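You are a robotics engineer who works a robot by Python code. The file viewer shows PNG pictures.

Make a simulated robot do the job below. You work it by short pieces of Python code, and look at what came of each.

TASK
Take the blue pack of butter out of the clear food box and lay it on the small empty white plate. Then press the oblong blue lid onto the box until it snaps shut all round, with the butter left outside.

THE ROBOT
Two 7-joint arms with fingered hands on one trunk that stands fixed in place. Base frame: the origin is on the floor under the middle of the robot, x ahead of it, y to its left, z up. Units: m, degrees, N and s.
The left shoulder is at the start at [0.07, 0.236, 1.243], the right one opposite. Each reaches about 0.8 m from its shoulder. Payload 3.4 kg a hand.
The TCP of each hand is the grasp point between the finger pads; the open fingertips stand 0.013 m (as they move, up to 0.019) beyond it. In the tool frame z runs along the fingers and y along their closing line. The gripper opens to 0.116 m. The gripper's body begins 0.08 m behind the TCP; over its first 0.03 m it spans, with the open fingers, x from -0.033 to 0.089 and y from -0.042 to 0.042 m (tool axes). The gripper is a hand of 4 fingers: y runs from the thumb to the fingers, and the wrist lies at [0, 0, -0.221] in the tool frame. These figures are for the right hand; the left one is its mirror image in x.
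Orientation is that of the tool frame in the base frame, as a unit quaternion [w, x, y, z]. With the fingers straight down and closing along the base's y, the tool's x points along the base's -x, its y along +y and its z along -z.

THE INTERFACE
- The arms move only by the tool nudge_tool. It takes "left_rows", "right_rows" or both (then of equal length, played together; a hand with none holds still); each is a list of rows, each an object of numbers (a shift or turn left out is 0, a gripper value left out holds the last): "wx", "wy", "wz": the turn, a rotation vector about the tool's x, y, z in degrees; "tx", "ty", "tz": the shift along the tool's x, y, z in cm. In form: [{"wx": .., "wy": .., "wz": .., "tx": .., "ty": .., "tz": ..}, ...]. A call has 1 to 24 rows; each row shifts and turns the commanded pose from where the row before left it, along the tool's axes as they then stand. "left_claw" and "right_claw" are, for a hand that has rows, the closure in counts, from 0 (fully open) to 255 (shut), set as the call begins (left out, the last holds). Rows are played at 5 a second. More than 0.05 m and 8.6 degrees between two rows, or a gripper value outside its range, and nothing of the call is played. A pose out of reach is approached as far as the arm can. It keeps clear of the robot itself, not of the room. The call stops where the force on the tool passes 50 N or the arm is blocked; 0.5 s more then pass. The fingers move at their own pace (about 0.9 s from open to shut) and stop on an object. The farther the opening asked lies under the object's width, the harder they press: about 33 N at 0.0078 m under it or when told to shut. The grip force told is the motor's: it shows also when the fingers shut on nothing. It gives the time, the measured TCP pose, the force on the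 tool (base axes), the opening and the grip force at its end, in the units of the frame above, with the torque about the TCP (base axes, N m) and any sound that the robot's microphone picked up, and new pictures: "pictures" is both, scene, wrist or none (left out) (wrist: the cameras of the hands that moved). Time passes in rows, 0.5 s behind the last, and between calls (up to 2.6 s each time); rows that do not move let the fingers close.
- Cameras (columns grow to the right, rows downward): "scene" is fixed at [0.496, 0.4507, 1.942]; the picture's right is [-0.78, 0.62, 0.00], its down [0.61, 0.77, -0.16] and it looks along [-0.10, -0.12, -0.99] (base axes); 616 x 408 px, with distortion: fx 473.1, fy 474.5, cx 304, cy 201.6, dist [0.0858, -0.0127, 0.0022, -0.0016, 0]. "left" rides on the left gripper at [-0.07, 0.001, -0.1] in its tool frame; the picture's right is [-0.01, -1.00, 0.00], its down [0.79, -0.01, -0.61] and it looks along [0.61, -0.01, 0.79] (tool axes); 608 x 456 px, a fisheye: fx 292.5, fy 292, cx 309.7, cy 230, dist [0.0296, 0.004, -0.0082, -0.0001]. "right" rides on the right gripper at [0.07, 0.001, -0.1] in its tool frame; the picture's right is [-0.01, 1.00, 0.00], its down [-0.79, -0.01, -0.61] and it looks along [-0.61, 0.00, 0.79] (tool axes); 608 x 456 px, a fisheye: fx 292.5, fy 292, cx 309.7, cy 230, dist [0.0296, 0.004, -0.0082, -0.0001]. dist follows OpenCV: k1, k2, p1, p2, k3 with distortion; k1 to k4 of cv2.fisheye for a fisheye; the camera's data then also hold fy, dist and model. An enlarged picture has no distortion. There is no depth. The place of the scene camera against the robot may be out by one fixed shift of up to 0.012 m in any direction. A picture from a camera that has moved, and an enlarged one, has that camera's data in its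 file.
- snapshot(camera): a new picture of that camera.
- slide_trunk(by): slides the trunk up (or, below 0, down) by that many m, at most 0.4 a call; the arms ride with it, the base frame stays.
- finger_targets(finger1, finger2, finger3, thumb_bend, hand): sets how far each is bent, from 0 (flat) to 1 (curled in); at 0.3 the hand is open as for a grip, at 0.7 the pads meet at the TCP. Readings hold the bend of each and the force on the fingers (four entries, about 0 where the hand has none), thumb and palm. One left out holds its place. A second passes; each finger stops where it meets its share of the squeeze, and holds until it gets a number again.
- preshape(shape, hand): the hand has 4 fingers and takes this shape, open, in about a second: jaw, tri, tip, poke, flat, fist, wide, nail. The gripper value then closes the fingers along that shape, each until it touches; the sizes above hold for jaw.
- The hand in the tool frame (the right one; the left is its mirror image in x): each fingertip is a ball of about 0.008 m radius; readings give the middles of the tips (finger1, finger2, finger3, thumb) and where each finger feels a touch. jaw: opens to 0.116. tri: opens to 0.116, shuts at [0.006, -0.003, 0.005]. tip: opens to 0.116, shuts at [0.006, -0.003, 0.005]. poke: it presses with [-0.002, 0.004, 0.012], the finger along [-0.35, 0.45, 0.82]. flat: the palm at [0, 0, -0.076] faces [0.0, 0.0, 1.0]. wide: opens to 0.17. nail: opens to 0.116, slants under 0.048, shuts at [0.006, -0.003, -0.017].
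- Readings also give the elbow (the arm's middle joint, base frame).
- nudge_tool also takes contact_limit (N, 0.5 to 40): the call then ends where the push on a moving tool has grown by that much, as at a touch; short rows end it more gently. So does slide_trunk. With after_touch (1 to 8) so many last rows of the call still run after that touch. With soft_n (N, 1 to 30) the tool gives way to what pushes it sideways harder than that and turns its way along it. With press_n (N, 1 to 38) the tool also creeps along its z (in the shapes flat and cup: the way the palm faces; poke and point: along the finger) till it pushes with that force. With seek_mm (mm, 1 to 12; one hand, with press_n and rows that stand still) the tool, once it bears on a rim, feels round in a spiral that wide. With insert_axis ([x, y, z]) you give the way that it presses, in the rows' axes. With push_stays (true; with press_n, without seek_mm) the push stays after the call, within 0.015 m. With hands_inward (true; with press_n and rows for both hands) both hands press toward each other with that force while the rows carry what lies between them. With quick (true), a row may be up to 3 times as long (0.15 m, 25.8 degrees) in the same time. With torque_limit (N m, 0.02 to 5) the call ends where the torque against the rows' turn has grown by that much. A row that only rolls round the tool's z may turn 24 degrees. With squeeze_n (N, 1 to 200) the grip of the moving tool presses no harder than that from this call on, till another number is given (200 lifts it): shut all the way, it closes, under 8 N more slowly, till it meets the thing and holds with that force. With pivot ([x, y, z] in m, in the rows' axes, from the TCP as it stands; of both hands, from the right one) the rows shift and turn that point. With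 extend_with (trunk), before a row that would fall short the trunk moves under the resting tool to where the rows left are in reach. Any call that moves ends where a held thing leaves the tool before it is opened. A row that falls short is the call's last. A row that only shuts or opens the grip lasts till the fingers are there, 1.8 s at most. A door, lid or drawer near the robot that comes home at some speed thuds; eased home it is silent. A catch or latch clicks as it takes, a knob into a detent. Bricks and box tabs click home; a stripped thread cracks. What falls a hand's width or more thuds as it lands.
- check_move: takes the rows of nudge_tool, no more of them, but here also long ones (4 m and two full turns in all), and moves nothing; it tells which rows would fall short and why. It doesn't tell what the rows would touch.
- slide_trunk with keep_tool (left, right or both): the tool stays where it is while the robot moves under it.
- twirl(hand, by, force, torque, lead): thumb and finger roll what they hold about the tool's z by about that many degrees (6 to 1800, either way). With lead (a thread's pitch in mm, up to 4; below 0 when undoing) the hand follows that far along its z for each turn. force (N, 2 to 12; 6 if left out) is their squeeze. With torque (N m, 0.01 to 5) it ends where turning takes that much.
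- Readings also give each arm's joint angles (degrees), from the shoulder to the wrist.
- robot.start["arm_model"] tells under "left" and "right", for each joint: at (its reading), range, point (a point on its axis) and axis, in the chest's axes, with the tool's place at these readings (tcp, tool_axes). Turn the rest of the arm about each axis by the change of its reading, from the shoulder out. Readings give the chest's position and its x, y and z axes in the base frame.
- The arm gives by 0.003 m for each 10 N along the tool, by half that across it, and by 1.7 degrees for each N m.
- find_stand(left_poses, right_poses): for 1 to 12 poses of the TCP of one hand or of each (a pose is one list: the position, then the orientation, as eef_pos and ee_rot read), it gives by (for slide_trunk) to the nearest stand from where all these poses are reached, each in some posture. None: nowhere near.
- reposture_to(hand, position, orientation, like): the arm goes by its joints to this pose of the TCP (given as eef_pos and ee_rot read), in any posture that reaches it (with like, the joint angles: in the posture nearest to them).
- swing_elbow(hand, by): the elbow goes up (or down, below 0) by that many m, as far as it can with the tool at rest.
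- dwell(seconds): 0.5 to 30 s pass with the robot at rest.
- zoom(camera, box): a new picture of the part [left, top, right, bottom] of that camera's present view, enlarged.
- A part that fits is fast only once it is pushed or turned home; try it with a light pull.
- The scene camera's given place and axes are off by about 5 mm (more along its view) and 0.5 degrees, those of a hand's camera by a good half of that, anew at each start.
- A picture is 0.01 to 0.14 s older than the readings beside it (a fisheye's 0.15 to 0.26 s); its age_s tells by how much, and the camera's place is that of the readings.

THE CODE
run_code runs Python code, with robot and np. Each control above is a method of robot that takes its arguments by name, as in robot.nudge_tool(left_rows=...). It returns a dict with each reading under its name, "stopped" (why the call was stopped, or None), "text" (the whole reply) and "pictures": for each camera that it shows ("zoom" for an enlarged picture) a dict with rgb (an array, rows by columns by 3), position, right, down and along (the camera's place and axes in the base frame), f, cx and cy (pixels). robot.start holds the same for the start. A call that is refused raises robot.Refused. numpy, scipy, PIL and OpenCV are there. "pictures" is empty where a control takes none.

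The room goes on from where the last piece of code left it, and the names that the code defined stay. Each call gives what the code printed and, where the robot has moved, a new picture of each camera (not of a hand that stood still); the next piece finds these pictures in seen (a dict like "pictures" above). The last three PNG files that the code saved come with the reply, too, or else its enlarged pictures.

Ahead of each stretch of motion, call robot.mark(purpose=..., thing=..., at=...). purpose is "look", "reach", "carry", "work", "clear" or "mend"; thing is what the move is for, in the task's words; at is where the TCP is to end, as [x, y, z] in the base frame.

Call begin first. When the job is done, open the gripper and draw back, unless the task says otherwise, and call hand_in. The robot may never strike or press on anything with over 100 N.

Request:
begin()

```text
The code runs in /workdir/runs/start0.
time: 0.0
left_eef_pos: [0.2901, 0.3768, 1.2342]
left_ee_rot: [0.0, 0.001, 1.0, -0.001]
left_ft_force: [0.1, -0.6, -0.6]
left_ft_torque: [0.02, -0.04, 0.0]
left_finger_gap: 0.1159
left_grasp_force: 0.1
left_shape: jaw
left_bend: [0.3, 0.3, 0.3, 0.3]
left_finger forces: [0.1, 0.0, 0.0, 0.0, 0.0, 0.0]
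left_fingertips: [[-0.0189, 0.0657, 0.0049], [0.0184, 0.0657, 0.0049], [0.0199, -0.0669, 0.0054], [-0.0203, -0.0657, 0.0052]]
left_joint angles: [36.8, 120.9, -6.8, 121.2, -50.8, 103.0, -66.2]
left_elbow: [0.012, 0.4729, 1.3713]
right_eef_pos: [0.4568, 0.0228, 1.2455]
right_ee_rot: [-0.001, -0.001, 1.0, -0.001]
right_ft_force: [-0.8, 0.7, -0.3]
right_ft_torque: [-0.01, 0.02, -0.01]
right_finger_gap: 0.1157
right_grasp_force: 0.1
right_shape: jaw
right_bend: [0.3, 0.3, 0.3, 0.3]
right_finger forces: [0.0, 0.0, 0.0, 0.1, 0.0, 0.0]
right_fingertips: [[0.0189, 0.0664, 0.0049], [-0.0187, 0.0656, 0.004], [-0.0189, -0.0664, 0.005], [0.0189, -0.065, 0.0056]]
right_joint angles: [117.2, 5.0, -85.3, 66.7, -67.1, 106.4, 156.2]
right_elbow: [0.3125, -0.232, 1.3694]
trunk travel left (down, up): [-0.75, 0.19]
chest position: [0.0033, 0.0017, 1.243]
chest axes: [[1.0, 0.0, -0.002], [0.0, 1.0, -0.0015], [0.002, 0.0015, 1.0]]
at 0 s; pictures: scene, right, left
```

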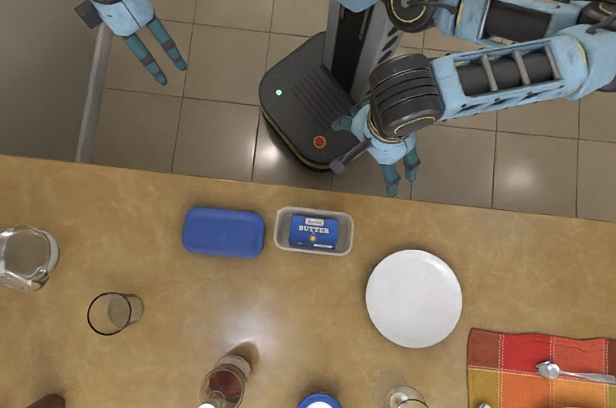

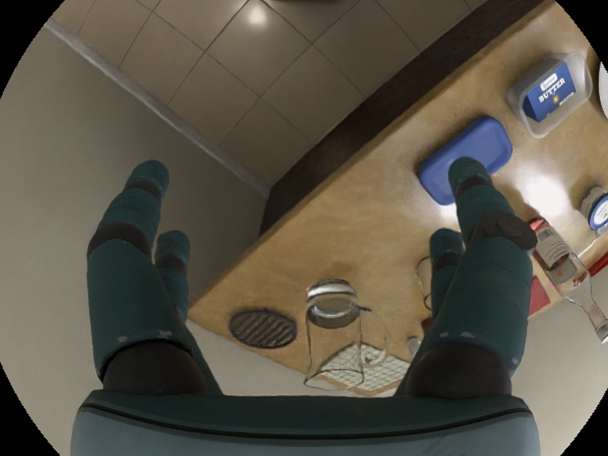

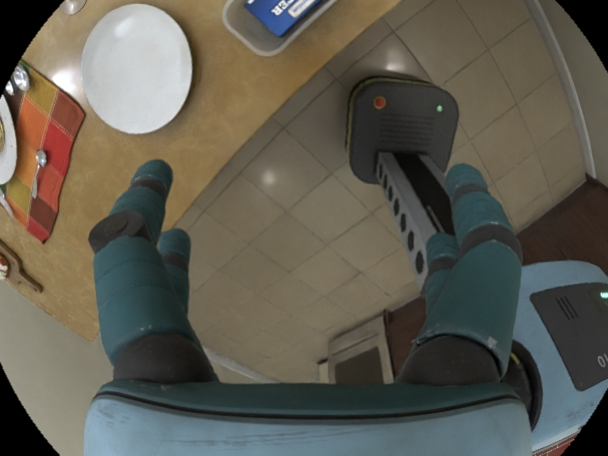

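```python
from PIL import Image
import cv2, json
s=robot.start
print(s.keys())
for k,v in s['pictures'].items():
    print(k,{a:(b if a!='rgb' else b.shape) for a,b in v.items()})
print(s['arm_model'])
z1=robot.zoom(camera='scene',box=[170,180,370,290])
z2=robot.zoom(camera='scene',box=[260,190,370,270])
z3=robot.zoom(camera='scene',box=[330,220,500,370])
for i,z in enumerate([z1,z2,z3]):
    print({a:(b if a!='rgb' else b.shape) for a,b in z['pictures']['zoom'].items()})
```

```text
dict_keys(['stopped', 'text', 'time', 'left_eef_pos', 'left_ee_rot', 'left_ft_force', 'left_ft_torque', 'left_finger_gap', 'left_grasp_force', 'left_shape', 'left_bend', 'left_finger forces', 'left_fingertips', 'left_joint angles', 'left_elbow', 'right_eef_pos', 'right_ee_rot', 'right_ft_force', 'right_ft_torque', 'right_finger_gap', 'right_grasp_force', 'right_shape', 'right_bend', 'right_finger forces', 'right_fingertips', 'right_joint angles', 'right_elbow', 'trunk travel left (down, up)', 'chest position', 'chest axes', 'pictures', 'arm_model'])
scene {'position': array([0.496 , 0.4507, 1.942 ]), 'right': array([-0.7843,  0.6204,  0.    ]), 'down': array([ 0.6127,  0.7746, -0.1565]), 'along': array([-0.0971, -0.1228, -0.9877]), 'f': 473.1, 'cx': 304.0, 'cy': 201.6, 'fy': 474.5, 'dist': array([ 0.0858, -0.0127,  0.0022, -0.0016,  0.    ]), 'model': 'radial', 'age_s': 0.017, 'rgb': (408, 616, 3)}
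right {'position': array([0.386 , 0.0233, 1.3457]), 'right': array([ 8.1e-03,  1.0e+00, -6.0e-04]), 'down': array([ 0.7954, -0.006 ,  0.6062]), 'along': array([ 0.6061, -0.0055, -0.7954]), 'f': 292.5, 'cx': 309.7, 'cy': 230.0, 'fy': 292.0, 'dist': array([ 0.0296,  0.004 , -0.0082, -0.0001]), 'model': 'fisheye', 'age_s': 0.212, 'rgb': (456, 608, 3)}
left {'position': array([0.3586, 0.3776, 1.3342]), 'right': array([ 9.6e-03, -1.0e+00, -2.0e-04]), 'down': array([-0.7951, -0.0077,  0.6064]), 'along': array([-0.6064, -0.0057, -0.7952]), 'f': 292.5, 'cx': 309.7, 'cy': 230.0, 'fy': 292.0, 'dist': array([ 0.0296,  0.004 , -0.0082, -0.0001]), 'model': 'fisheye', 'age_s': 0.171, 'rgb': (456, 608, 3)}
{'left': {'at': [36.77, 120.89, -6.78, 121.22, -50.77, 102.98, -66.22], 'range': [[-66.0, 170.0], [-23.0, 147.0], [-147.0, 147.0], [2.0, 144.0], [-164.0, 164.0], [-115.0, 115.0], [-172.0, 172.0]], 'point': [[0.0676, 0.1673, 0.0005], [0.0676, 0.2342, 0.0006], [0.0423, 0.3046, 0.0344], [0.0078, 0.4705, 0.128], [0.0995, 0.4542, 0.1678], [0.2834, 0.373, 0.2146], [0.2836, 0.3732, 0.1596]], 'axis': [[0.0, -1.0, -0.0015], [0.7999, -0.0009, 0.6001], [0.3081, -0.8576, -0.4119], [0.4169, 0.5109, -0.7518], [-0.891, 0.3933, -0.2269], [0.403, 0.9152, 0.0041], [-0.0037, -0.0028, 1.0]], 'slides': [False, False, False, False, False, False, False], 'tcp': [0.2842, 0.3737, -0.0068], 'tool_axes': [[-1.0, -0.0003, -0.0037], [-0.0003, 1.0, 0.0028], [0.0037, 0.0028, -1.0]]}, 'right': {'at': [117.2, 5.04, -85.31, 66.74, -67.1, 106.42, 156.18], 'range': [[-66.0, 170.0], [-23.0, 147.0], [-147.0, 147.0], [2.0, 144.0], [-164.0, 164.0], [-115.0, 115.0], [-172.0, 172.0]], 'point': [[0.0676, -0.171, 0.0], [0.0676, -0.2379, -0.0001], [0.1402, -0.2452, 0.0374], [0.3108, -0.2337, 0.1281], [0.3712, -0.1621, 0.1666],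 [0.451, 0.0189, 0.2255], [0.4511, 0.019, 0.1705]], 'axis': [[0.0, -1.0, -0.0015], [0.4588, 0.0013, -0.8885], [0.8851, -0.0886, 0.4569], [-0.4637, -0.0828, 0.8821], [0.3865, 0.877, 0.2855], [-0.9149, 0.4038, -0.0019], [0.0029, 0.002, -1.0]], 'slides': [False, False, False, False, False, False, False], 'tcp': [0.4516, 0.0193, 0.0041], 'tool_axes': [[-1.0, 0.0, -0.0029], [0.0, 1.0, 0.002], [0.0029, 0.002, -1.0]]}}
{'position': array([0.496 , 0.4507, 1.942 ]), 'right': array([-0.7843,  0.6204,  0.    ]), 'down': array([ 0.6127,  0.7746, -0.1565]), 'along': array([-0.0971, -0.1228, -0.9877]), 'f': 1465.6, 'cx': 411.6, 'cy': 102.7, 'age_s': 0.017, 'rgb': (411, 616, 3)}
{'position': array([0.496 , 0.4507, 1.942 ]), 'right': array([-0.7843,  0.6204,  0.    ]), 'down': array([ 0.6127,  0.7746, -0.1565]), 'along': array([-0.0971, -0.1228, -0.9877]), 'f': 2440.2, 'cx': 251.3, 'cy': 59.8, 'age_s': 0.017, 'rgb': (411, 616, 3)}
{'position': array([0.496 , 0.4507, 1.942 ]), 'right': array([-0.7843,  0.6204,  0.    ]), 'down': array([ 0.6127,  0.7746, -0.1565]), 'along': array([-0.0971, -0.1228, -0.9877]), 'f': 1314.7, 'cx': 3.1, 'cy': -50.1, 'age_s': 0.017, 'rgb': (411, 616, 3)}
at 0 s; pictures: 002_zoom.png, 003_zoom.png, 004_zoom.png
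```

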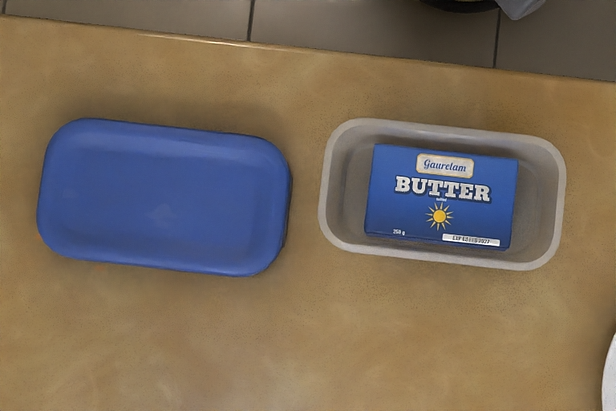

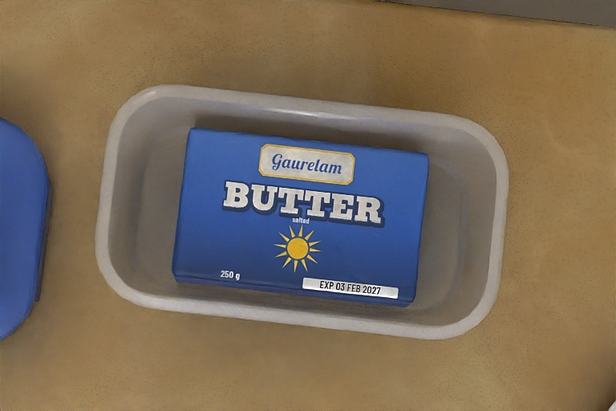

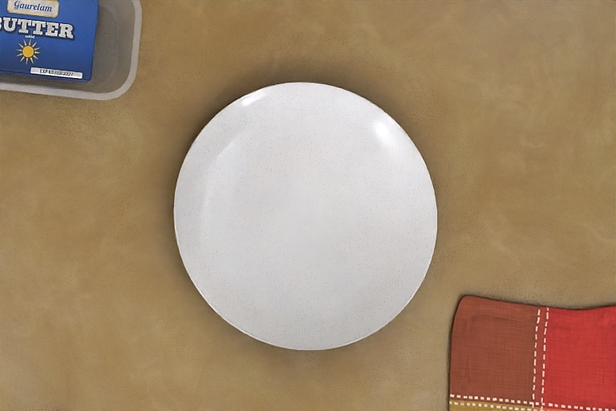

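```python
Z1,Z2,Z3=[z['pictures']['zoom'] for z in (z1,z2,z3)]
zr1=robot.zoom(camera='right',box=[490,35,608,150])['pictures']['zoom']
zr2=robot.zoom(camera='right',box=[405,100,530,215])['pictures']['zoom']
zl1=robot.zoom(camera='left',box=[205,0,355,80])['pictures']['zoom']
for z in (zr1,zr2,zl1):
    print({a:(b if a!='rgb' else b.shape) for a,b in z.items()})
```

```text
{'position': array([0.386 , 0.0233, 1.3457]), 'right': array([ 8.1e-03,  1.0e+00, -6.0e-04]), 'down': array([ 0.7954, -0.006 ,  0.6062]), 'along': array([ 0.6061, -0.0055, -0.7954]), 'f': 333.1, 'cx': -106.5, 'cy': 714.1, 'age_s': 0.212, 'rgb': (608, 608, 3)}
{'position': array([0.386 , 0.0233, 1.3457]), 'right': array([ 8.1e-03,  1.0e+00, -6.0e-04]), 'down': array([ 0.7954, -0.006 ,  0.6062]), 'along': array([ 0.6061, -0.0055, -0.7954]), 'f': 925.1, 'cx': -311.8, 'cy': 600.2, 'age_s': 0.212, 'rgb': (608, 608, 3)}
{'position': array([0.3586, 0.3776, 1.3342]), 'right': array([ 9.6e-03, -1.0e+00, -2.0e-04]), 'down': array([-0.7951, -0.0077,  0.6064]), 'along': array([-0.6064, -0.0057, -0.7952]), 'f': 916.4, 'cx': 429.7, 'cy': 1033.6, 'age_s': 0.171, 'rgb': (608, 608, 3)}
at 0 s; pictures: 005_zoom.png, 006_zoom.png, 007_zoom.png
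```

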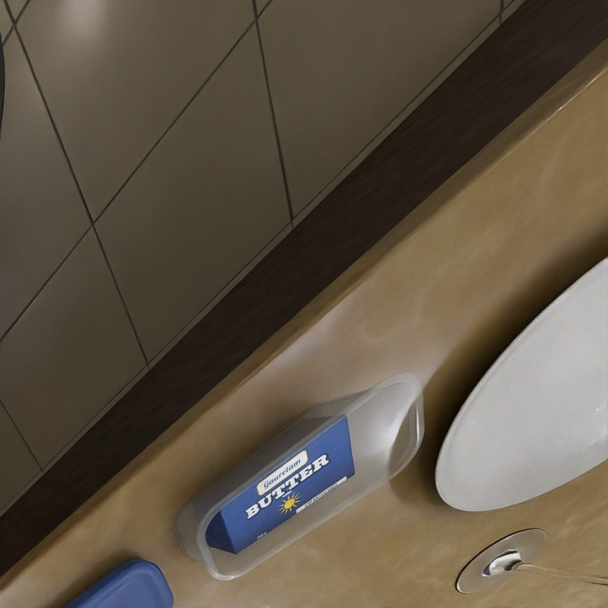

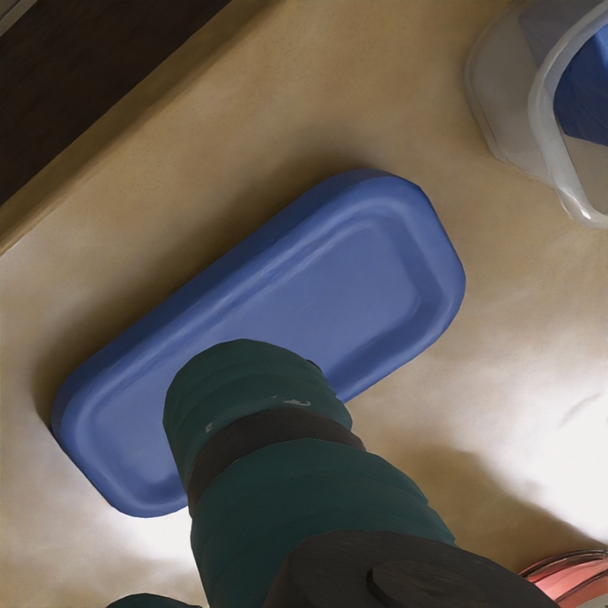

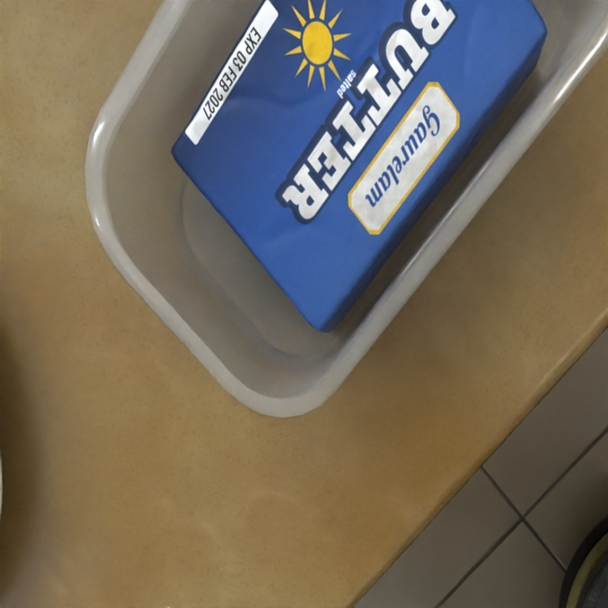

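```python
def ray(p,u,v):
    m=p.get('model')
    if m=='radial':
        K=np.array([[p['f'],0,p['cx']],[0,p['fy'],p['cy']],[0,0,1]])
        x,y=cv2.undistortPoints(np.array([[[u,v]]],float),K,np.array(p['dist']))[0,0]
    elif m=='fisheye':
        K=np.array([[p['f'],0,p['cx']],[0,p['fy'],p['cy']],[0,0,1]])
        x,y=cv2.fisheye.undistortPoints(np.array([[[u,v]]],float),K,np.array(p['dist']))[0,0]
    else:
        x,y=(u-p['cx'])/p['f'],(v-p['cy'])/p['f']
    d=x*np.array(p['right'])+y*np.array(p['down'])+np.array(p['along'])
    return np.array(p['position']),d/np.linalg.norm(d)
def onz(p,u,v,z):
    o,d=ray(p,u,v); return o+d*(z-o[2])/d[2]
def tri(*obs):
    A=np.zeros((3,3));b=np.zeros(3);R=[]
    for p,u,v in obs:
        o,d=ray(p,u,v);M=np.eye(3)-np.outer(d,d);A+=M;b+=M@o;R.append((o,M))
    X=np.linalg.solve(A,b)
    return X.round(4),[round(float(np.linalg.norm(M@(X-o))),4) for o,M in R]
def proj(p,X):
    X=np.atleast_2d(X)-np.array(p['position'])
    c=np.stack([X@p['right'],X@p['down'],X@p['along']],1)
    m=p.get('model')
    if m is None:
        return np.stack([p['cx']+p['f']*c[:,0]/c[:,2],p['cy']+p['f']*c[:,1]/c[:,2]],1)
    K=np.array([[p['f'],0,p['cx']],[0,p['fy'],p['cy']],[0,0,1]])
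    if m=='radial':
        return cv2.projectPoints(c,np.zeros(3),np.zeros(3),K,np.array(p['dist']))[0][:,0]
    return cv2.fisheye.projectPoints(c[:,None,:],np.zeros(3),np.zeros(3),K,np.array(p['dist']))[0][:,0]
np.set_printoptions(precision=4,suppress=True)
print('sun',tri((Z2,297,248),(zr1,289.5,504),(zl1,317,43)))
print('sun S-L',tri((Z2,297,248),(zl1,317,43)))
print('sun S-R',tri((Z2,297,248),(zr1,289.5,504)))
print('sun L-R',tri((zr1,289.5,504),(zl1,317,43)))
print('corner TR',tri((Z2,428,154),(zr1,346,416),(zl1,322,331)))
print('corner BR',tri((Z2,414,303),(zr1,355,475),(zl1,173,151)))
print('label R end',tri((Z2,398,294),(zl1,191,139)))
print('corner BL',tri((Z2,172,275),(zr1,237,553)))
print('corner TL',tri((Z2,190,128),(zr1,219,512),(zl1,547,31)))
```

```text
sun (array([0.4261, 0.4054, 0.9653]), [0.0084, 0.0035, 0.0054])
sun S-L (array([0.4287, 0.4053, 0.9495]), [0.0065, 0.0065])
sun S-R (array([0.4278, 0.4015, 0.9692]), [0.0055, 0.0055])
sun L-R (array([0.4232, 0.4098, 0.962 ]), [0.0, 0.0])
corner TR (array([0.3622, 0.4077, 0.9666]), [0.0073, 0.003, 0.0051])
corner BR (array([0.4036, 0.4499, 0.9656]), [0.0072, 0.0033, 0.0043])
label R end (array([0.408 , 0.4441, 0.9592]), [0.0061, 0.0061])
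corner BL (array([0.4724, 0.3795, 0.967 ]), [0.0067, 0.0067])
corner TL (array([0.4305, 0.3413, 0.9638]), [0.0083, 0.0022, 0.0064])
at 0 s; pictures: none, as the robot has not moved
```

```python
print('TR L-R',tri((zr1,346,416),(zl1,322,331)))
print('BR L-R',tri((zr1,355,475),(zl1,173,151)))
print('TL L-R',tri((zr1,219,512),(zl1,547,31)))
zr3=robot.zoom(camera='right',box=[505,50,595,140])['pictures']['zoom']
zs4=robot.zoom(camera='scene',box=[172,195,278,268])['pictures']['zoom']
zl2=robot.zoom(camera='left',box=[70,0,205,140])['pictures']['zoom']
for z in (zr3,zs4,zl2):
    print({a:(b if a!='rgb' else b.shape) for a,b in z.items()})
```

```text
TR L-R (array([0.359 , 0.4123, 0.9623]), [0.0002, 0.0002])
BR L-R (array([0.4006, 0.4534, 0.9631]), [0.0002, 0.0002])
TL L-R (array([0.4279, 0.3456, 0.9607]), [0.0015, 0.0015])
{'position': array([0.386 , 0.0233, 1.3457]), 'right': array([ 0.0081,  1.    , -0.0006]), 'down': array([ 0.7954, -0.006 ,  0.6062]), 'along': array([ 0.6061, -0.0055, -0.7954]), 'f': 342.8, 'cx': -127.3, 'cy': 734.9, 'age_s': 0.212, 'rgb': (608, 608, 3)}
{'position': array([0.496 , 0.4507, 1.942 ]), 'right': array([-0.7843,  0.6204,  0.    ]), 'down': array([ 0.6127,  0.7746, -0.1565]), 'along': array([-0.0971, -0.1228, -0.9877]), 'f': 2675.4, 'cx': 751.6, 'cy': 37.2, 'age_s': 0.017, 'rgb': (411, 616, 3)}
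{'position': array([0.3586, 0.3776, 1.3342]), 'right': array([ 0.0096, -1.    , -0.0002]), 'down': array([-0.7951, -0.0077,  0.6064]), 'along': array([-0.6064, -0.0057, -0.7952]), 'f': 575.6, 'cx': 829.0, 'cy': 797.5, 'age_s': 0.171, 'rgb': (608, 608, 3)}
at 0 s; pictures: 008_zoom.png, 009_zoom.png, 010_zoom.png
```

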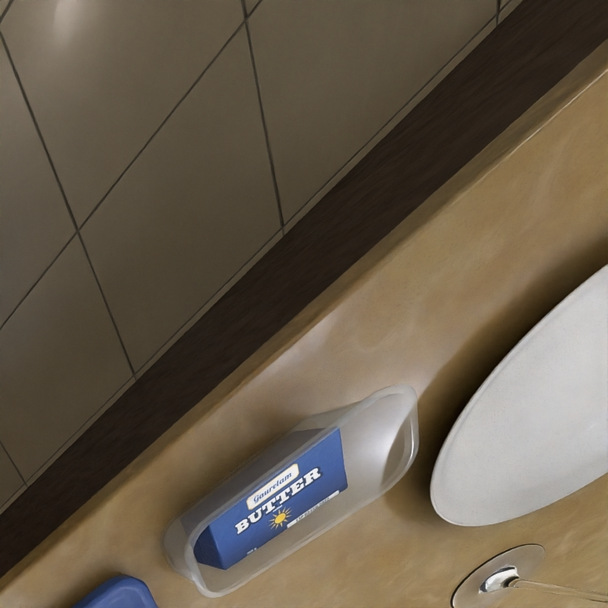

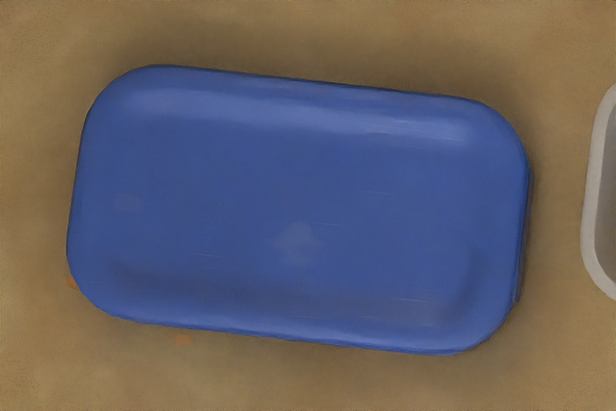

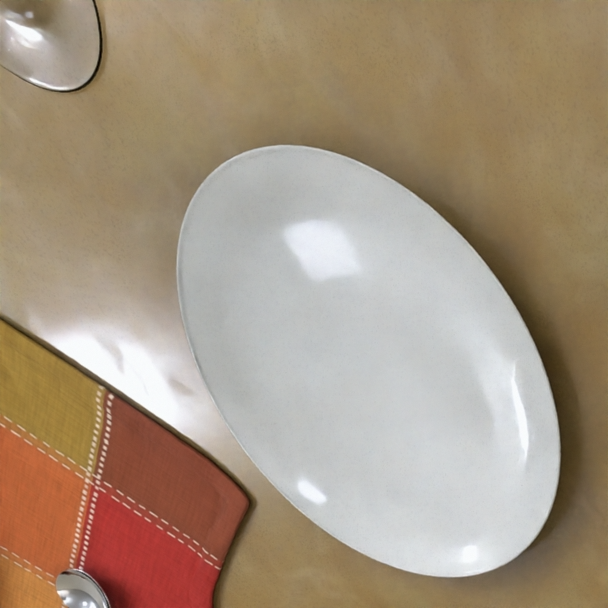

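```python
pts=[((297,248),np.array([0.4232,0.4098,0.962])),((428,154),np.array([0.359,0.4123,0.9623])),((414,303),np.array([0.4006,0.4534,0.9631])),((190,128),np.array([0.4279,0.3456,0.9607]))]
ds=[X-onz(Z2,u,v,X[2]) for (u,v),X in pts]
print(np.array(ds)); SH=np.mean(ds,0); print(SH)
def sh(p):
    q=dict(p); q['position']=np.array(p['position'])+SH; return q
S1,S2,S3,S4=sh(Z1),sh(Z2),sh(Z3),sh(zs4)
print('mat corner',tri((S3,463,295),(zl2,250,502)))
print('stitch',tri((S3,537,308),(zl2,219,569)), tri((S3,548,308),(zl2,218,560)))
print('stitch2',tri((S3,450,397),(zl2,112,396)), tri((S3,450,405),(zl2,102,389)))
# box rim outer outline
rimS=[(160,85),(135,94),(115,115),(105,150),(97,220),(97,262),(110,288),(135,304),(200,314),(300,325),(400,336),(440,339),(470,330),(492,305),(500,260),(509,190),(506,155),(490,130),(465,118),(400,110),(300,99),(220,90)]
rimL=[(165,0),(130,55),(100,105),(87,145),(85,190),(95,235),(120,275),(180,340),(225,392),(255,412),(285,417),(315,408),(345,375),(450,240),(540,128),(607,45)]
rimR=[(414,374),(423,385),(425,420),(419,450),(400,475),(350,505),(300,535),(240,575),(220,580),(208,570),(197,540),(200,520),(215,500),(280,457),(340,415),(395,378)]
from scipy.optimize import least_squares
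def sd_rr(P,cx,cy,th,a,b,r):
    c,s=np.cos(th),np.sin(th); d=P[:,:2]-[cx,cy]
    q=np.abs(np.stack([d@[c,s],d@[-s,c]],1))-[a-r,b-r]
    return np.linalg.norm(np.maximum(q,0),axis=1)+np.minimum(q.max(1),0)-r
def fit_rr(sets,x0):
    def f(x):
        return np.concatenate([sd_rr(np.array([onz(p,u,v,x[6]) for u,v in pp]),*x[:6]) for p,pp in sets])
    r=least_squares(f,x0); return r.x,np.std(r.fun)
x0=[0.42,0.4,np.radians(135),0.08,0.048,0.025,0.98]
for sets in ([(S2,rimS),(zl1,rimL),(zr1,rimR)],[(S2,rimS),(zl1,rimL)],[(S2,rimS),(zr1,rimR)]):
    x,e=fit_rr(sets,x0); print(x,np.degrees(x[2]),e)
for z in (0.962,):
    B=np.array([onz(S2,u,v,z) for u,v in [(190,128),(428,154),(414,303),(172,275)]]);print(B,B.mean(0),[np.linalg.norm(B[i]-B[i-1]) for i in range(4)])
```

```text
[[-0.0095  0.0095  0.    ]
 [-0.0086  0.0089  0.    ]
 [-0.0092  0.0068  0.    ]
 [-0.0085  0.0104  0.    ]]
[-0.009   0.0089  0.    ]
mat corner (array([0.2789, 0.7556, 0.9181]), [0.0015, 0.0015])
stitch (array([0.2405, 0.7954, 0.9247]), [0.0009, 0.0009]) (array([0.2376, 0.8038, 0.9145]), [0.005, 0.005])
stitch2 (array([0.3353, 0.8059, 0.9158]), [0.0014, 0.0014]) (array([0.3388, 0.8107, 0.9144]), [0.0013, 0.0013])
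[0.4137 0.3997 2.3382 0.0806 0.0444 0.0238 0.9761] 133.9694957253531 0.0013360902689121676
[0.4143 0.3997 2.3596 0.0802 0.0442 0.0244 0.9786] 135.19440310963958 0.000469787109096083
[0.4133 0.3997 2.3355 0.0808 0.0448 0.024  0.976 ] 133.8148944859193 0.001393995479104493
[[0.4275 0.3443 0.962 ]
 [0.3586 0.4123 0.962 ]
 [0.4008 0.4555 0.962 ]
 [0.4698 0.3866 0.962 ]] [0.4142 0.3997 0.962 ] [np.float64(0.05982627367418966), np.float64(0.09680841445396701), np.float64(0.060345013155984395), np.float64(0.09757153839084882)]
at 0 s; pictures: none, as the robot has not moved
```

```python
C=np.array([0.4142,0.3997]); TH=np.radians(135.2)
def loc(P,C=C,TH=TH):
    P=np.atleast_2d(P); d=P[:,:2]-C
    return np.stack([d@[np.cos(TH),np.sin(TH)],d@[-np.sin(TH),np.cos(TH)]],1)*1000
print('inner rim S',loc([onz(S2,u,v,0.978) for u,v in [(112,200),(495,220),(310,112),(300,311)]]))
print('floor L',loc([onz(zl1,u,v,0.921) for u,v in [(181,215),(186,262),(215,305),(255,345),(300,358)]]))
print('floor S',loc([onz(S2,u,v,0.921) for u,v in [(140,230),(466,250)]]))
lidS=[(160,64),(125,75),(97,97),(81,135),(72,195),(66,255),(72,283),(95,307),(125,319),(220,332),(330,345),(440,355),(475,346),(503,323),(515,295),(521,230),(528,170),(522,143),(503,115),(475,100),(400,91),(300,79),(220,70)]
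lidR=[(420,187),(440,220),(462,262),(466,290),(455,320),(430,347),(380,380),(180,511),(150,518),(125,514),(100,492),(70,455)]
x0=[0.55,0.27,np.radians(135),0.085,0.05,0.025,0.93]
x,e=fit_rr([(S4,lidS),(zr2,lidR)],x0); print('lid',x,np.degrees(x[2]),e); LID=x
plS=[(302,82),(250,93),(205,128),(180,175),(174,220),(190,280),(230,325),(305,350),(370,335),(415,292),(437,225),(428,170),(395,120),(350,91)]
plL=[(283,145),(230,160),(195,195),(177,260),(187,340),(220,415),(270,485),(350,548),(450,577),(505,565),(545,520),(561,450),(548,375),(510,300),(450,225),(370,168)]
def fp(x): return np.concatenate([[np.linalg.norm(onz(p,u,v,x[3])[:2]-x[:2])-x[2] for u,v in pp] for p,pp in [(S3,plS),(zl2,plL)]])
r=least_squares(fp,[0.33,0.62,0.1,0.93]); print('plate',r.x,np.std(r.fun)); PL=r.x
S0=sh(s['pictures']['scene'])
for n,(u,v) in dict(bottle=(238,365),glass=(123,311),jar=(320,405),wine=(390,388),jug=(35,258)).items(): print(n,onz(S0,u,v,0.918))
from scipy.spatial.transform import Rotation as Rot
def Ryaw(y): return Rot.from_euler('z',y,degrees=True)*Rot.from_quat([0,1,0,0])
def q_of(R): q=R.as_quat(); return [float(q[3]),float(q[0]),float(q[1]),float(q[2])]
def R_of(q): return Rot.from_quat([q[1],q[2],q[3],q[0]])
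print(robot.find_stand(left_poses=[[0.414,0.4,0.95]+q_of(Ryaw(45)),[0.33,0.62,0.95]+q_of(Ryaw(45)),[0.55,0.27,0.93]+q_of(Ryaw(-45)),[0.414,0.4,0.98]+q_of(Ryaw(-45))])['text'])
```

```text
inner rim S [[-75.2177  -4.1204]
 [ 76.3977   5.0399]
 [ -1.0608  39.6885]
 [  3.6191 -39.3084]]
floor L [[ 61.0392 -26.9699]
 [ 69.7645 -18.5238]
 [ 71.9848  -4.376 ]
 [ 70.8007  12.662 ]
 [ 62.1412  26.519 ]]
floor S [[-65.9175 -10.0154]
 [ 70.636   -2.9993]]
lid [0.5618 0.2813 2.3585 0.0844 0.0484 0.0288 0.9419] 135.13471048254857 0.000815974020065546
plate [0.3356 0.6332 0.0987 0.9342] 0.0010670015165165454
bottle [0.7023 0.5137 0.918 ]
glass [0.8232 0.2788 0.918 ]
jar [0.6179 0.6776 0.918 ]
wine [0.486  0.7405 0.918 ]
jug [0.901  0.0762 0.918 ]
by: -0.1
at 0 s; pictures: scene
```

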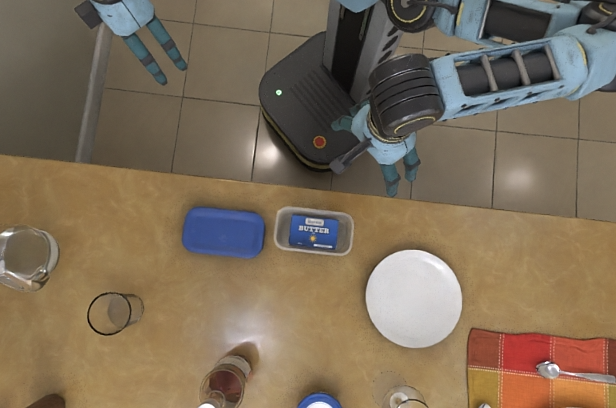

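```python
from scipy.spatial.transform import Slerp
from scipy.interpolate import CubicSpline, PchipInterpolator
last=dict(s)
def pose(h='left'): return np.array(last[h+'_eef_pos']),R_of(last[h+'_ee_rot'])
def rows_from(p0,R0,poses):
    rows=[];p,R=np.array(p0,float),R0
    for p1,R1 in poses:
        t=R.inv().apply(np.array(p1)-p)*100; w=(R.inv()*R1).as_rotvec(degrees=True)
        rows.append(dict(tx=float(t[0]),ty=float(t[1]),tz=float(t[2]),wx=float(w[0]),wy=float(w[1]),wz=float(w[2])))
        p,R=np.array(p1,float),R1
    return rows
p0,R0=pose()
seq=[([0.414,0.4,1.05],Ryaw(45)),([0.414,0.4,0.95],Ryaw(45)),([0.414,0.4,1.04],Ryaw(45)),([0.336,0.633,1.02],Ryaw(45)),([0.336,0.633,0.95],Ryaw(45)),([0.336,0.633,1.05],Ryaw(45)),([0.45,0.45,1.08],Ryaw(0)),([0.562,0.281,1.03],Ryaw(-45)),([0.562,0.281,0.93],Ryaw(-45)),([0.562,0.281,1.02],Ryaw(-45)),([0.414,0.4,1.02],Ryaw(-45)),([0.414,0.4,0.975],Ryaw(-45))]
r=robot.check_move(left_rows=rows_from(p0,R0,seq)); print(r['text'])
for P,R in seq: print(P,robot.find_stand(left_poses=[P+q_of(R)])['text'])
```

```text
left hand would fall short: row 9 (row 9: joint 1, 2 at its end (1 is at the shoulder); short by 0.037 m and 0.0 degrees; another posture of the arm reaches the last pose; with extend_with the robot looks for a place from which the rows are in reach)
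left fingertips at the last pose, as now bent (base frame): [[0.472, 0.434, 0.971], [0.445, 0.461, 0.971], [0.352, 0.367, 0.971], [0.379, 0.34, 0.971]]
[0.414, 0.4, 1.05] by: 0.0
[0.414, 0.4, 0.95] by: 0.0
[0.414, 0.4, 1.04] by: 0.0
[0.336, 0.633, 1.02] by: 0.0
[0.336, 0.633, 0.95] by: 0.0
[0.336, 0.633, 1.05] by: 0.0
[0.45, 0.45, 1.08] by: 0.0
[0.562, 0.281, 1.03] by: 0.0
[0.562, 0.281, 0.93] by: -0.1
[0.562, 0.281, 1.02] by: 0.0
[0.414, 0.4, 1.02] by: 0.0
[0.414, 0.4, 0.975] by: 0.0
at 0 s; pictures: scene
```

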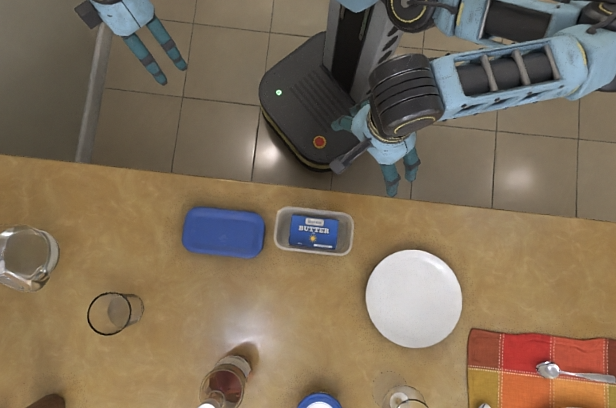

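```python
seq=[([0.414,0.4,1.05],Ryaw(45)),([0.414,0.4,0.95],Ryaw(45)),([0.414,0.4,1.04],Ryaw(45)),([0.336,0.633,1.02],Ryaw(0)),([0.336,0.633,0.945],Ryaw(0)),([0.336,0.633,1.03],Ryaw(0)),([0.45,0.45,1.06],Ryaw(-20)),([0.562,0.281,1.0],Ryaw(-45)),([0.562,0.281,0.925],Ryaw(-45)),([0.562,0.281,1.02],Ryaw(-45)),([0.414,0.4,1.02],Ryaw(-45)),([0.414,0.4,0.97],Ryaw(-45)),([0.46,0.355,0.98],Ryaw(-45)),([0.37,0.445,0.98],Ryaw(-45)),([0.37,0.4,1.12],Ryaw(-45))]
for dz in (0.06,0.08,0.1,0.13,0.16):
    r=robot.check_move(left_rows=rows_from(p0,R0,[(np.array(P)+[0,0,dz],R) for P,R in seq])); print(dz,r['text'].split('\n')[0])
```

```text
0.06 every row is in reach
0.08 every row is in reach
0.1 every row is in reach
0.13 every row is in reach
0.16 every row is in reach
at 0 s; pictures: scene
```

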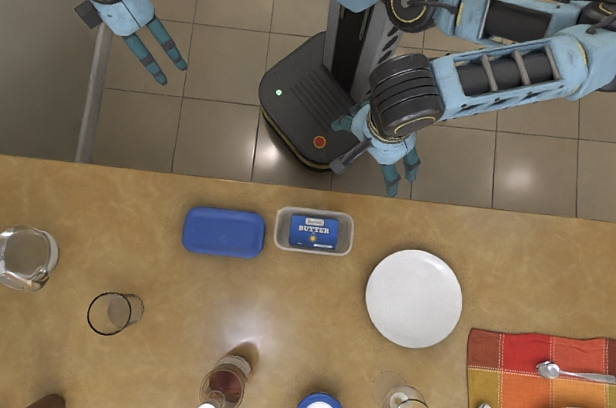

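```python
def show(r,h='left'):
    R=R_of(r[h+'_ee_rot']); e=(R*Ryaw(0).inv()).as_rotvec(degrees=True)
    print('t',r['time'],'stopped',r['stopped'],'| pos',r[h+'_eef_pos'],'rot',e.round(2),'F',r[h+'_ft_force'],'T',r[h+'_ft_torque'],'gap',r[h+'_finger_gap'],'grip',r[h+'_grasp_force'],'ff',r[h+'_finger forces'])
    for l in r['text'].split('\n'):
        if not l.startswith(('left_','right_','time','trunk','chest')): print('   >',l)
def path(way,n,start=None,ease=True):
    """smooth path through waypoints [(pos,yaw or Rot)], n rows"""
    p,R=start if start else pose()
    P=np.array([p]+[w[0] for w in way],float)
    Rs=[R]+[w[1] if isinstance(w[1],Rot) else Ryaw(w[1]) for w in way]
    d=np.r_[0,np.cumsum([max(np.linalg.norm(P[i+1]-P[i]),0.004*np.degrees((Rs[i].inv()*Rs[i+1]).magnitude()),1e-5) for i in range(len(way))])]; d/=d[-1]
    t=np.arange(1,n+1)/n
    if ease: t=0.4*t+0.6*(0.5-0.5*np.cos(np.pi*t))
    t=np.clip(t,0,1)
    f=PchipInterpolator(d,P); rv=PchipInterpolator(d,np.array([(R.inv()*x).as_rotvec() for x in Rs]))
    return rows_from(p,R,[(f(u),R*Rot.from_rotvec(rv(u))) for u in t])
def mx(rows): return max(np.linalg.norm([r['tx'],r['ty'],r['tz']]) for r in rows),max(np.linalg.norm([r['wx'],r['wy'],r['wz']]) for r in rows)
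def go(rows,**k):
    global last
    r=robot.nudge_tool(left_rows=rows,**k); last=r; show(r); return r
robot.mark(purpose='reach',thing='blue pack of butter',at=[0.414,0.400,0.95])
last=robot.slide_trunk(by=-0.1); show(last)
rows=path([([0.385,0.394,1.075],36),([0.4142,0.3997,1.015],45.2)],10); print(mx(rows))
r=go(rows,left_claw=17)
print(r['left_fingertips'],r['left_joint angles'])
```

```text
t 1.8 stopped None | pos [0.2875, 0.3758, 1.1345] rot [-0.11  0.   -0.11] F [0.2, 0.9, -0.8] T [0.01, 0.0, 0.04] gap 0.1159 grip 0.1 ff [0.0, 0.0, 0.0, 0.1, 0.0, 0.0]
(np.float64(2.2977916856450036), np.float64(6.761217871969993))
t 5.3 stopped None | pos [0.4154, 0.4011, 1.0137] rot [ 0.12  0.12 45.39] F [-0.2, 0.2, -0.5] T [0.0, -0.01, 0.0] gap 0.1078 grip 0.2 ff [0.1, 0.0, 0.1, 0.0, 0.0, 0.1]
   > left joints allow a turn about the tool's z of: [150.0, -210.0]
[[-0.0192, 0.0621, 0.0053], [0.018, 0.0621, 0.0051], [0.0192, -0.0617, 0.0046], [-0.0187, -0.062, 0.0043]] [-7.7, 125.9, 2.9, 106.9, -57.1, 75.0, -28.7]
at 5 s; pictures: scene, right, left
```

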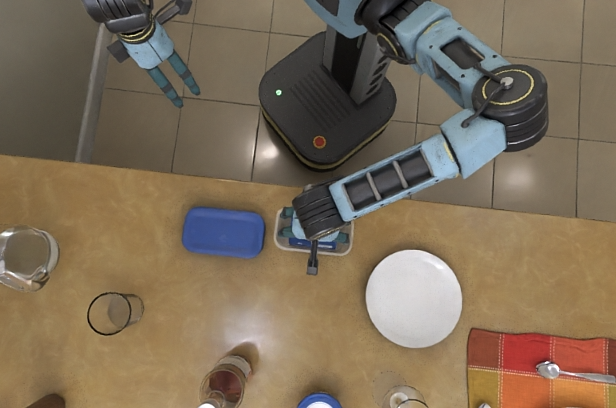

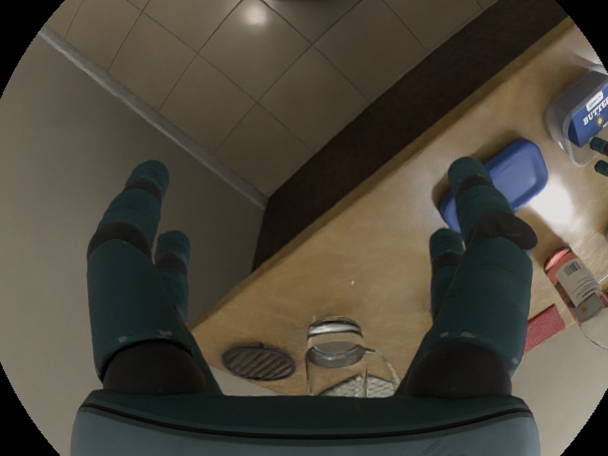

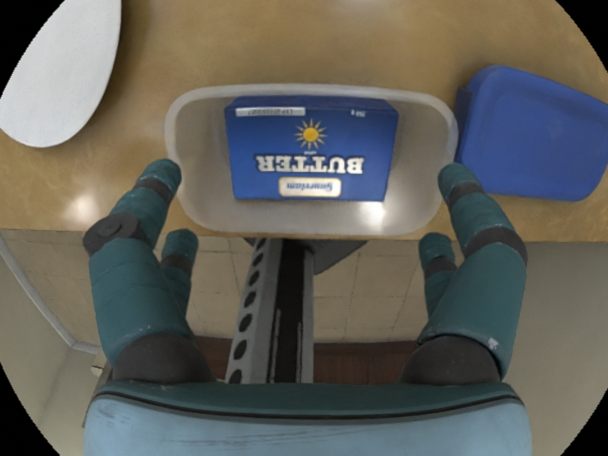

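```python
H1=seen['left']
zh=robot.zoom(camera='left',box=[150,60,480,260])['pictures']['zoom']
print({a:(b if a!='rgb' else b.shape) for a,b in zh.items()})
zh2=robot.zoom(camera='left',box=[440,50,608,215])['pictures']['zoom']
print({a:(b if a!='rgb' else b.shape) for a,b in zh2.items()})
def rr(cx,cy,th,a,b,r,z,n=12):
    out=[]
    for k,(sx,sy) in enumerate([(1,1),(-1,1),(-1,-1),(1,-1)]):
        for t in np.linspace(k*90,k*90+90,n):
            out.append([sx*(a-r)+r*np.cos(np.radians(t)),sy*(b-r)+r*np.sin(np.radians(t))])
    o=np.array(out); o=np.vstack([o,o[:1]])
    o=np.vstack([np.linspace(o[i],o[i+1],8,endpoint=False) for i in range(len(o)-1)])
    c,s_=np.cos(th),np.sin(th)
    return np.c_[cx+o[:,0]*c-o[:,1]*s_,cy+o[:,0]*s_+o[:,1]*c,np.full(len(o),z)]
def overlay(p,curves,name,sc=2):
    im=cv2.resize(np.ascontiguousarray(p['rgb']),None,fx=sc,fy=sc,interpolation=cv2.INTER_CUBIC)
    for P,col in curves:
        uv=(proj(p,P)+0.5)*sc-0.5
        if len(uv)>8: cv2.polylines(im,[np.round(uv*8).astype(np.int32)],True,col,1,cv2.LINE_AA,3)
        else:
            for a in uv: cv2.circle(im,tuple(int(round(t)) for t in a),3,col,-1)
    Image.fromarray(im).save(name)
overlay(zh,[(rr(0.4143,0.3997,TH,0.0802,0.0442,0.0244,0.9786),(255,0,0)),(rr(0.4142,0.3997,TH,0.0486,0.030,0.0005,0.962),(0,255,0))],'o1.png')
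overlay(zh2,[(rr(*LID),(255,0,0))],'o2.png')
```

```text
{'position': array([0.4644, 0.4515, 1.1156]), 'right': array([ 0.7187, -0.6953, -0.0033]), 'down': array([-0.5507, -0.5722,  0.6077]), 'along': array([-0.4244, -0.435 , -0.7942]), 'f': 427.6, 'cx': 291.5, 'cy': 437.3, 'age_s': 0.155, 'rgb': (608, 608, 3)}
{'position': array([0.4644, 0.4515, 1.1156]), 'right': array([ 0.7187, -0.6953, -0.0033]), 'down': array([-0.5507, -0.5722,  0.6077]), 'along': array([-0.4244, -0.435 , -0.7942]), 'f': 291.0, 'cx': -16.1, 'cy': 623.8, 'age_s': 0.155, 'rgb': (608, 608, 3)}
at 5 s; pictures: o1.png, o2.png
```

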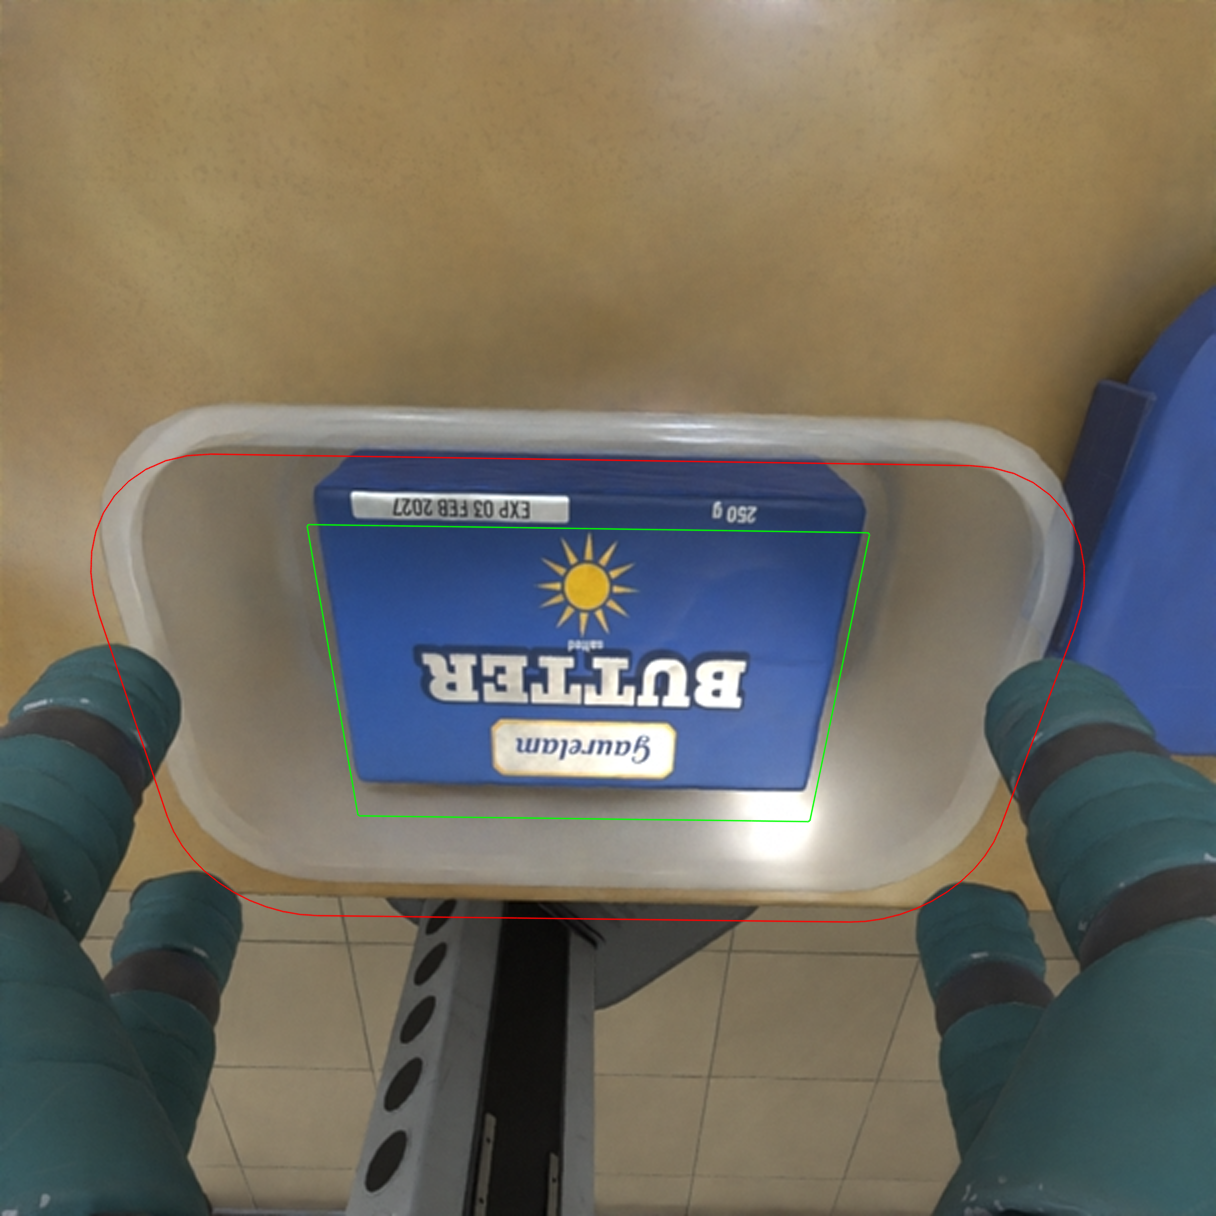

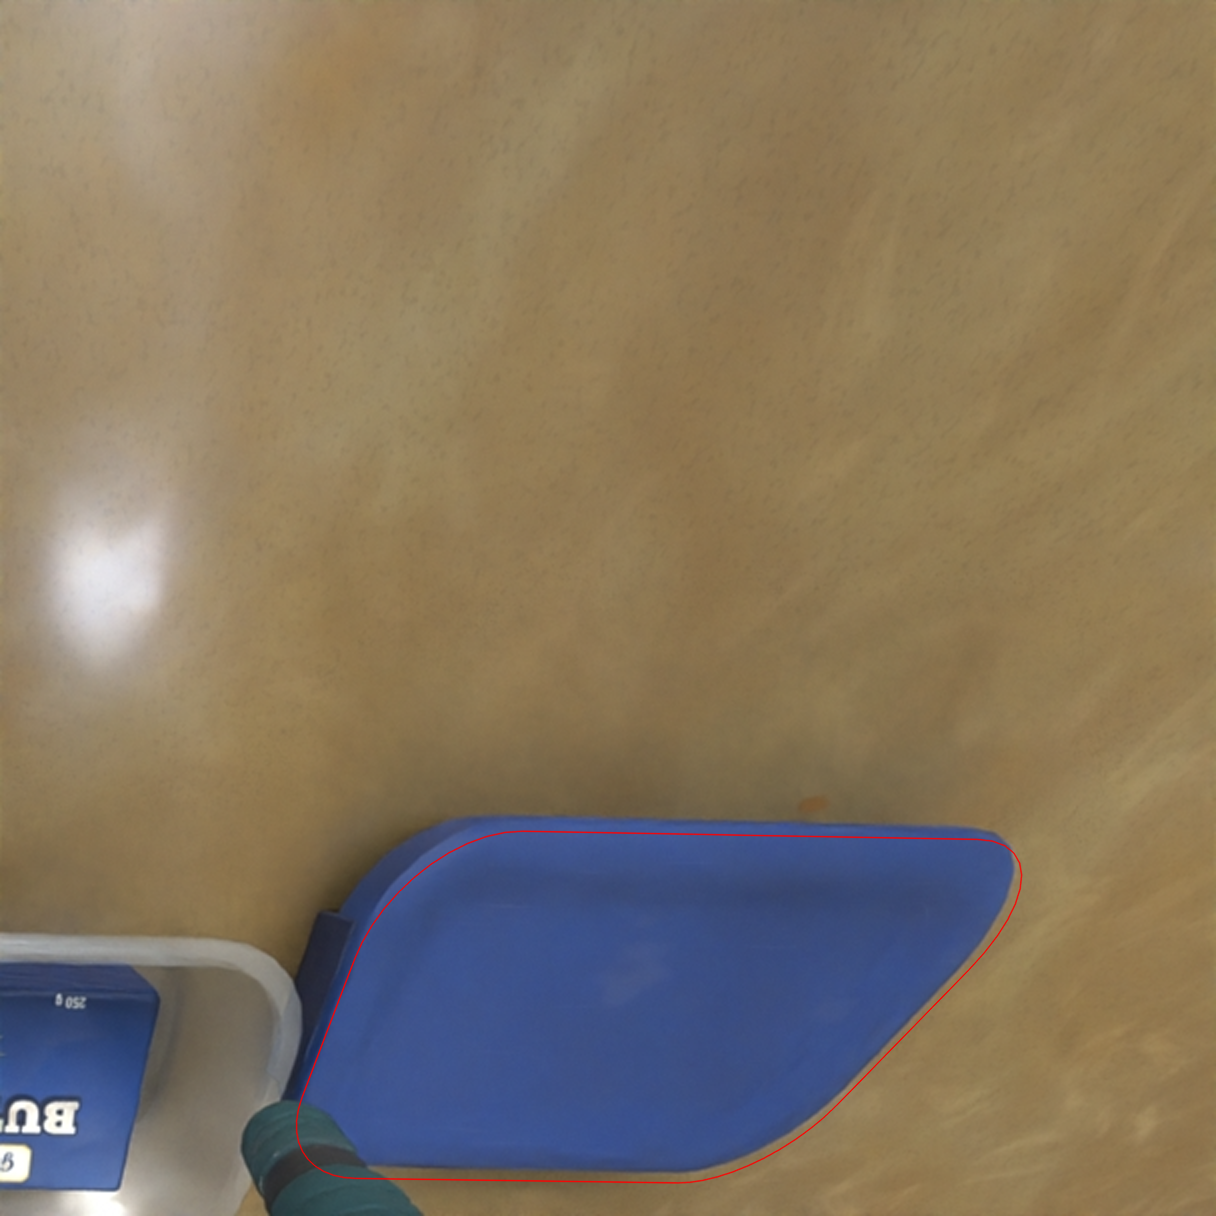

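```python
def tips_base(r,h='left'):
    return np.array(r[h+'_eef_pos'])+R_of(r[h+'_ee_rot']).apply(np.array(r[h+'_fingertips']))
def sphere_outline(p,c,rad,n=40):
    d=c-np.array(p['position']); d/=np.linalg.norm(d); a=np.cross(d,[0,0,1.]);a/=np.linalg.norm(a);b=np.cross(d,a)
    t=np.linspace(0,2*np.pi,n); return c+rad*(np.outer(np.cos(t),a)+np.outer(np.sin(t),b))
T=tips_base(last)
overlay(zh,[(sphere_outline(zh,c,0.008),(255,0,0)) for c in T],'o1.png')
rH1=dict(last)
```

```text
at 5 s; pictures: o1.png
```

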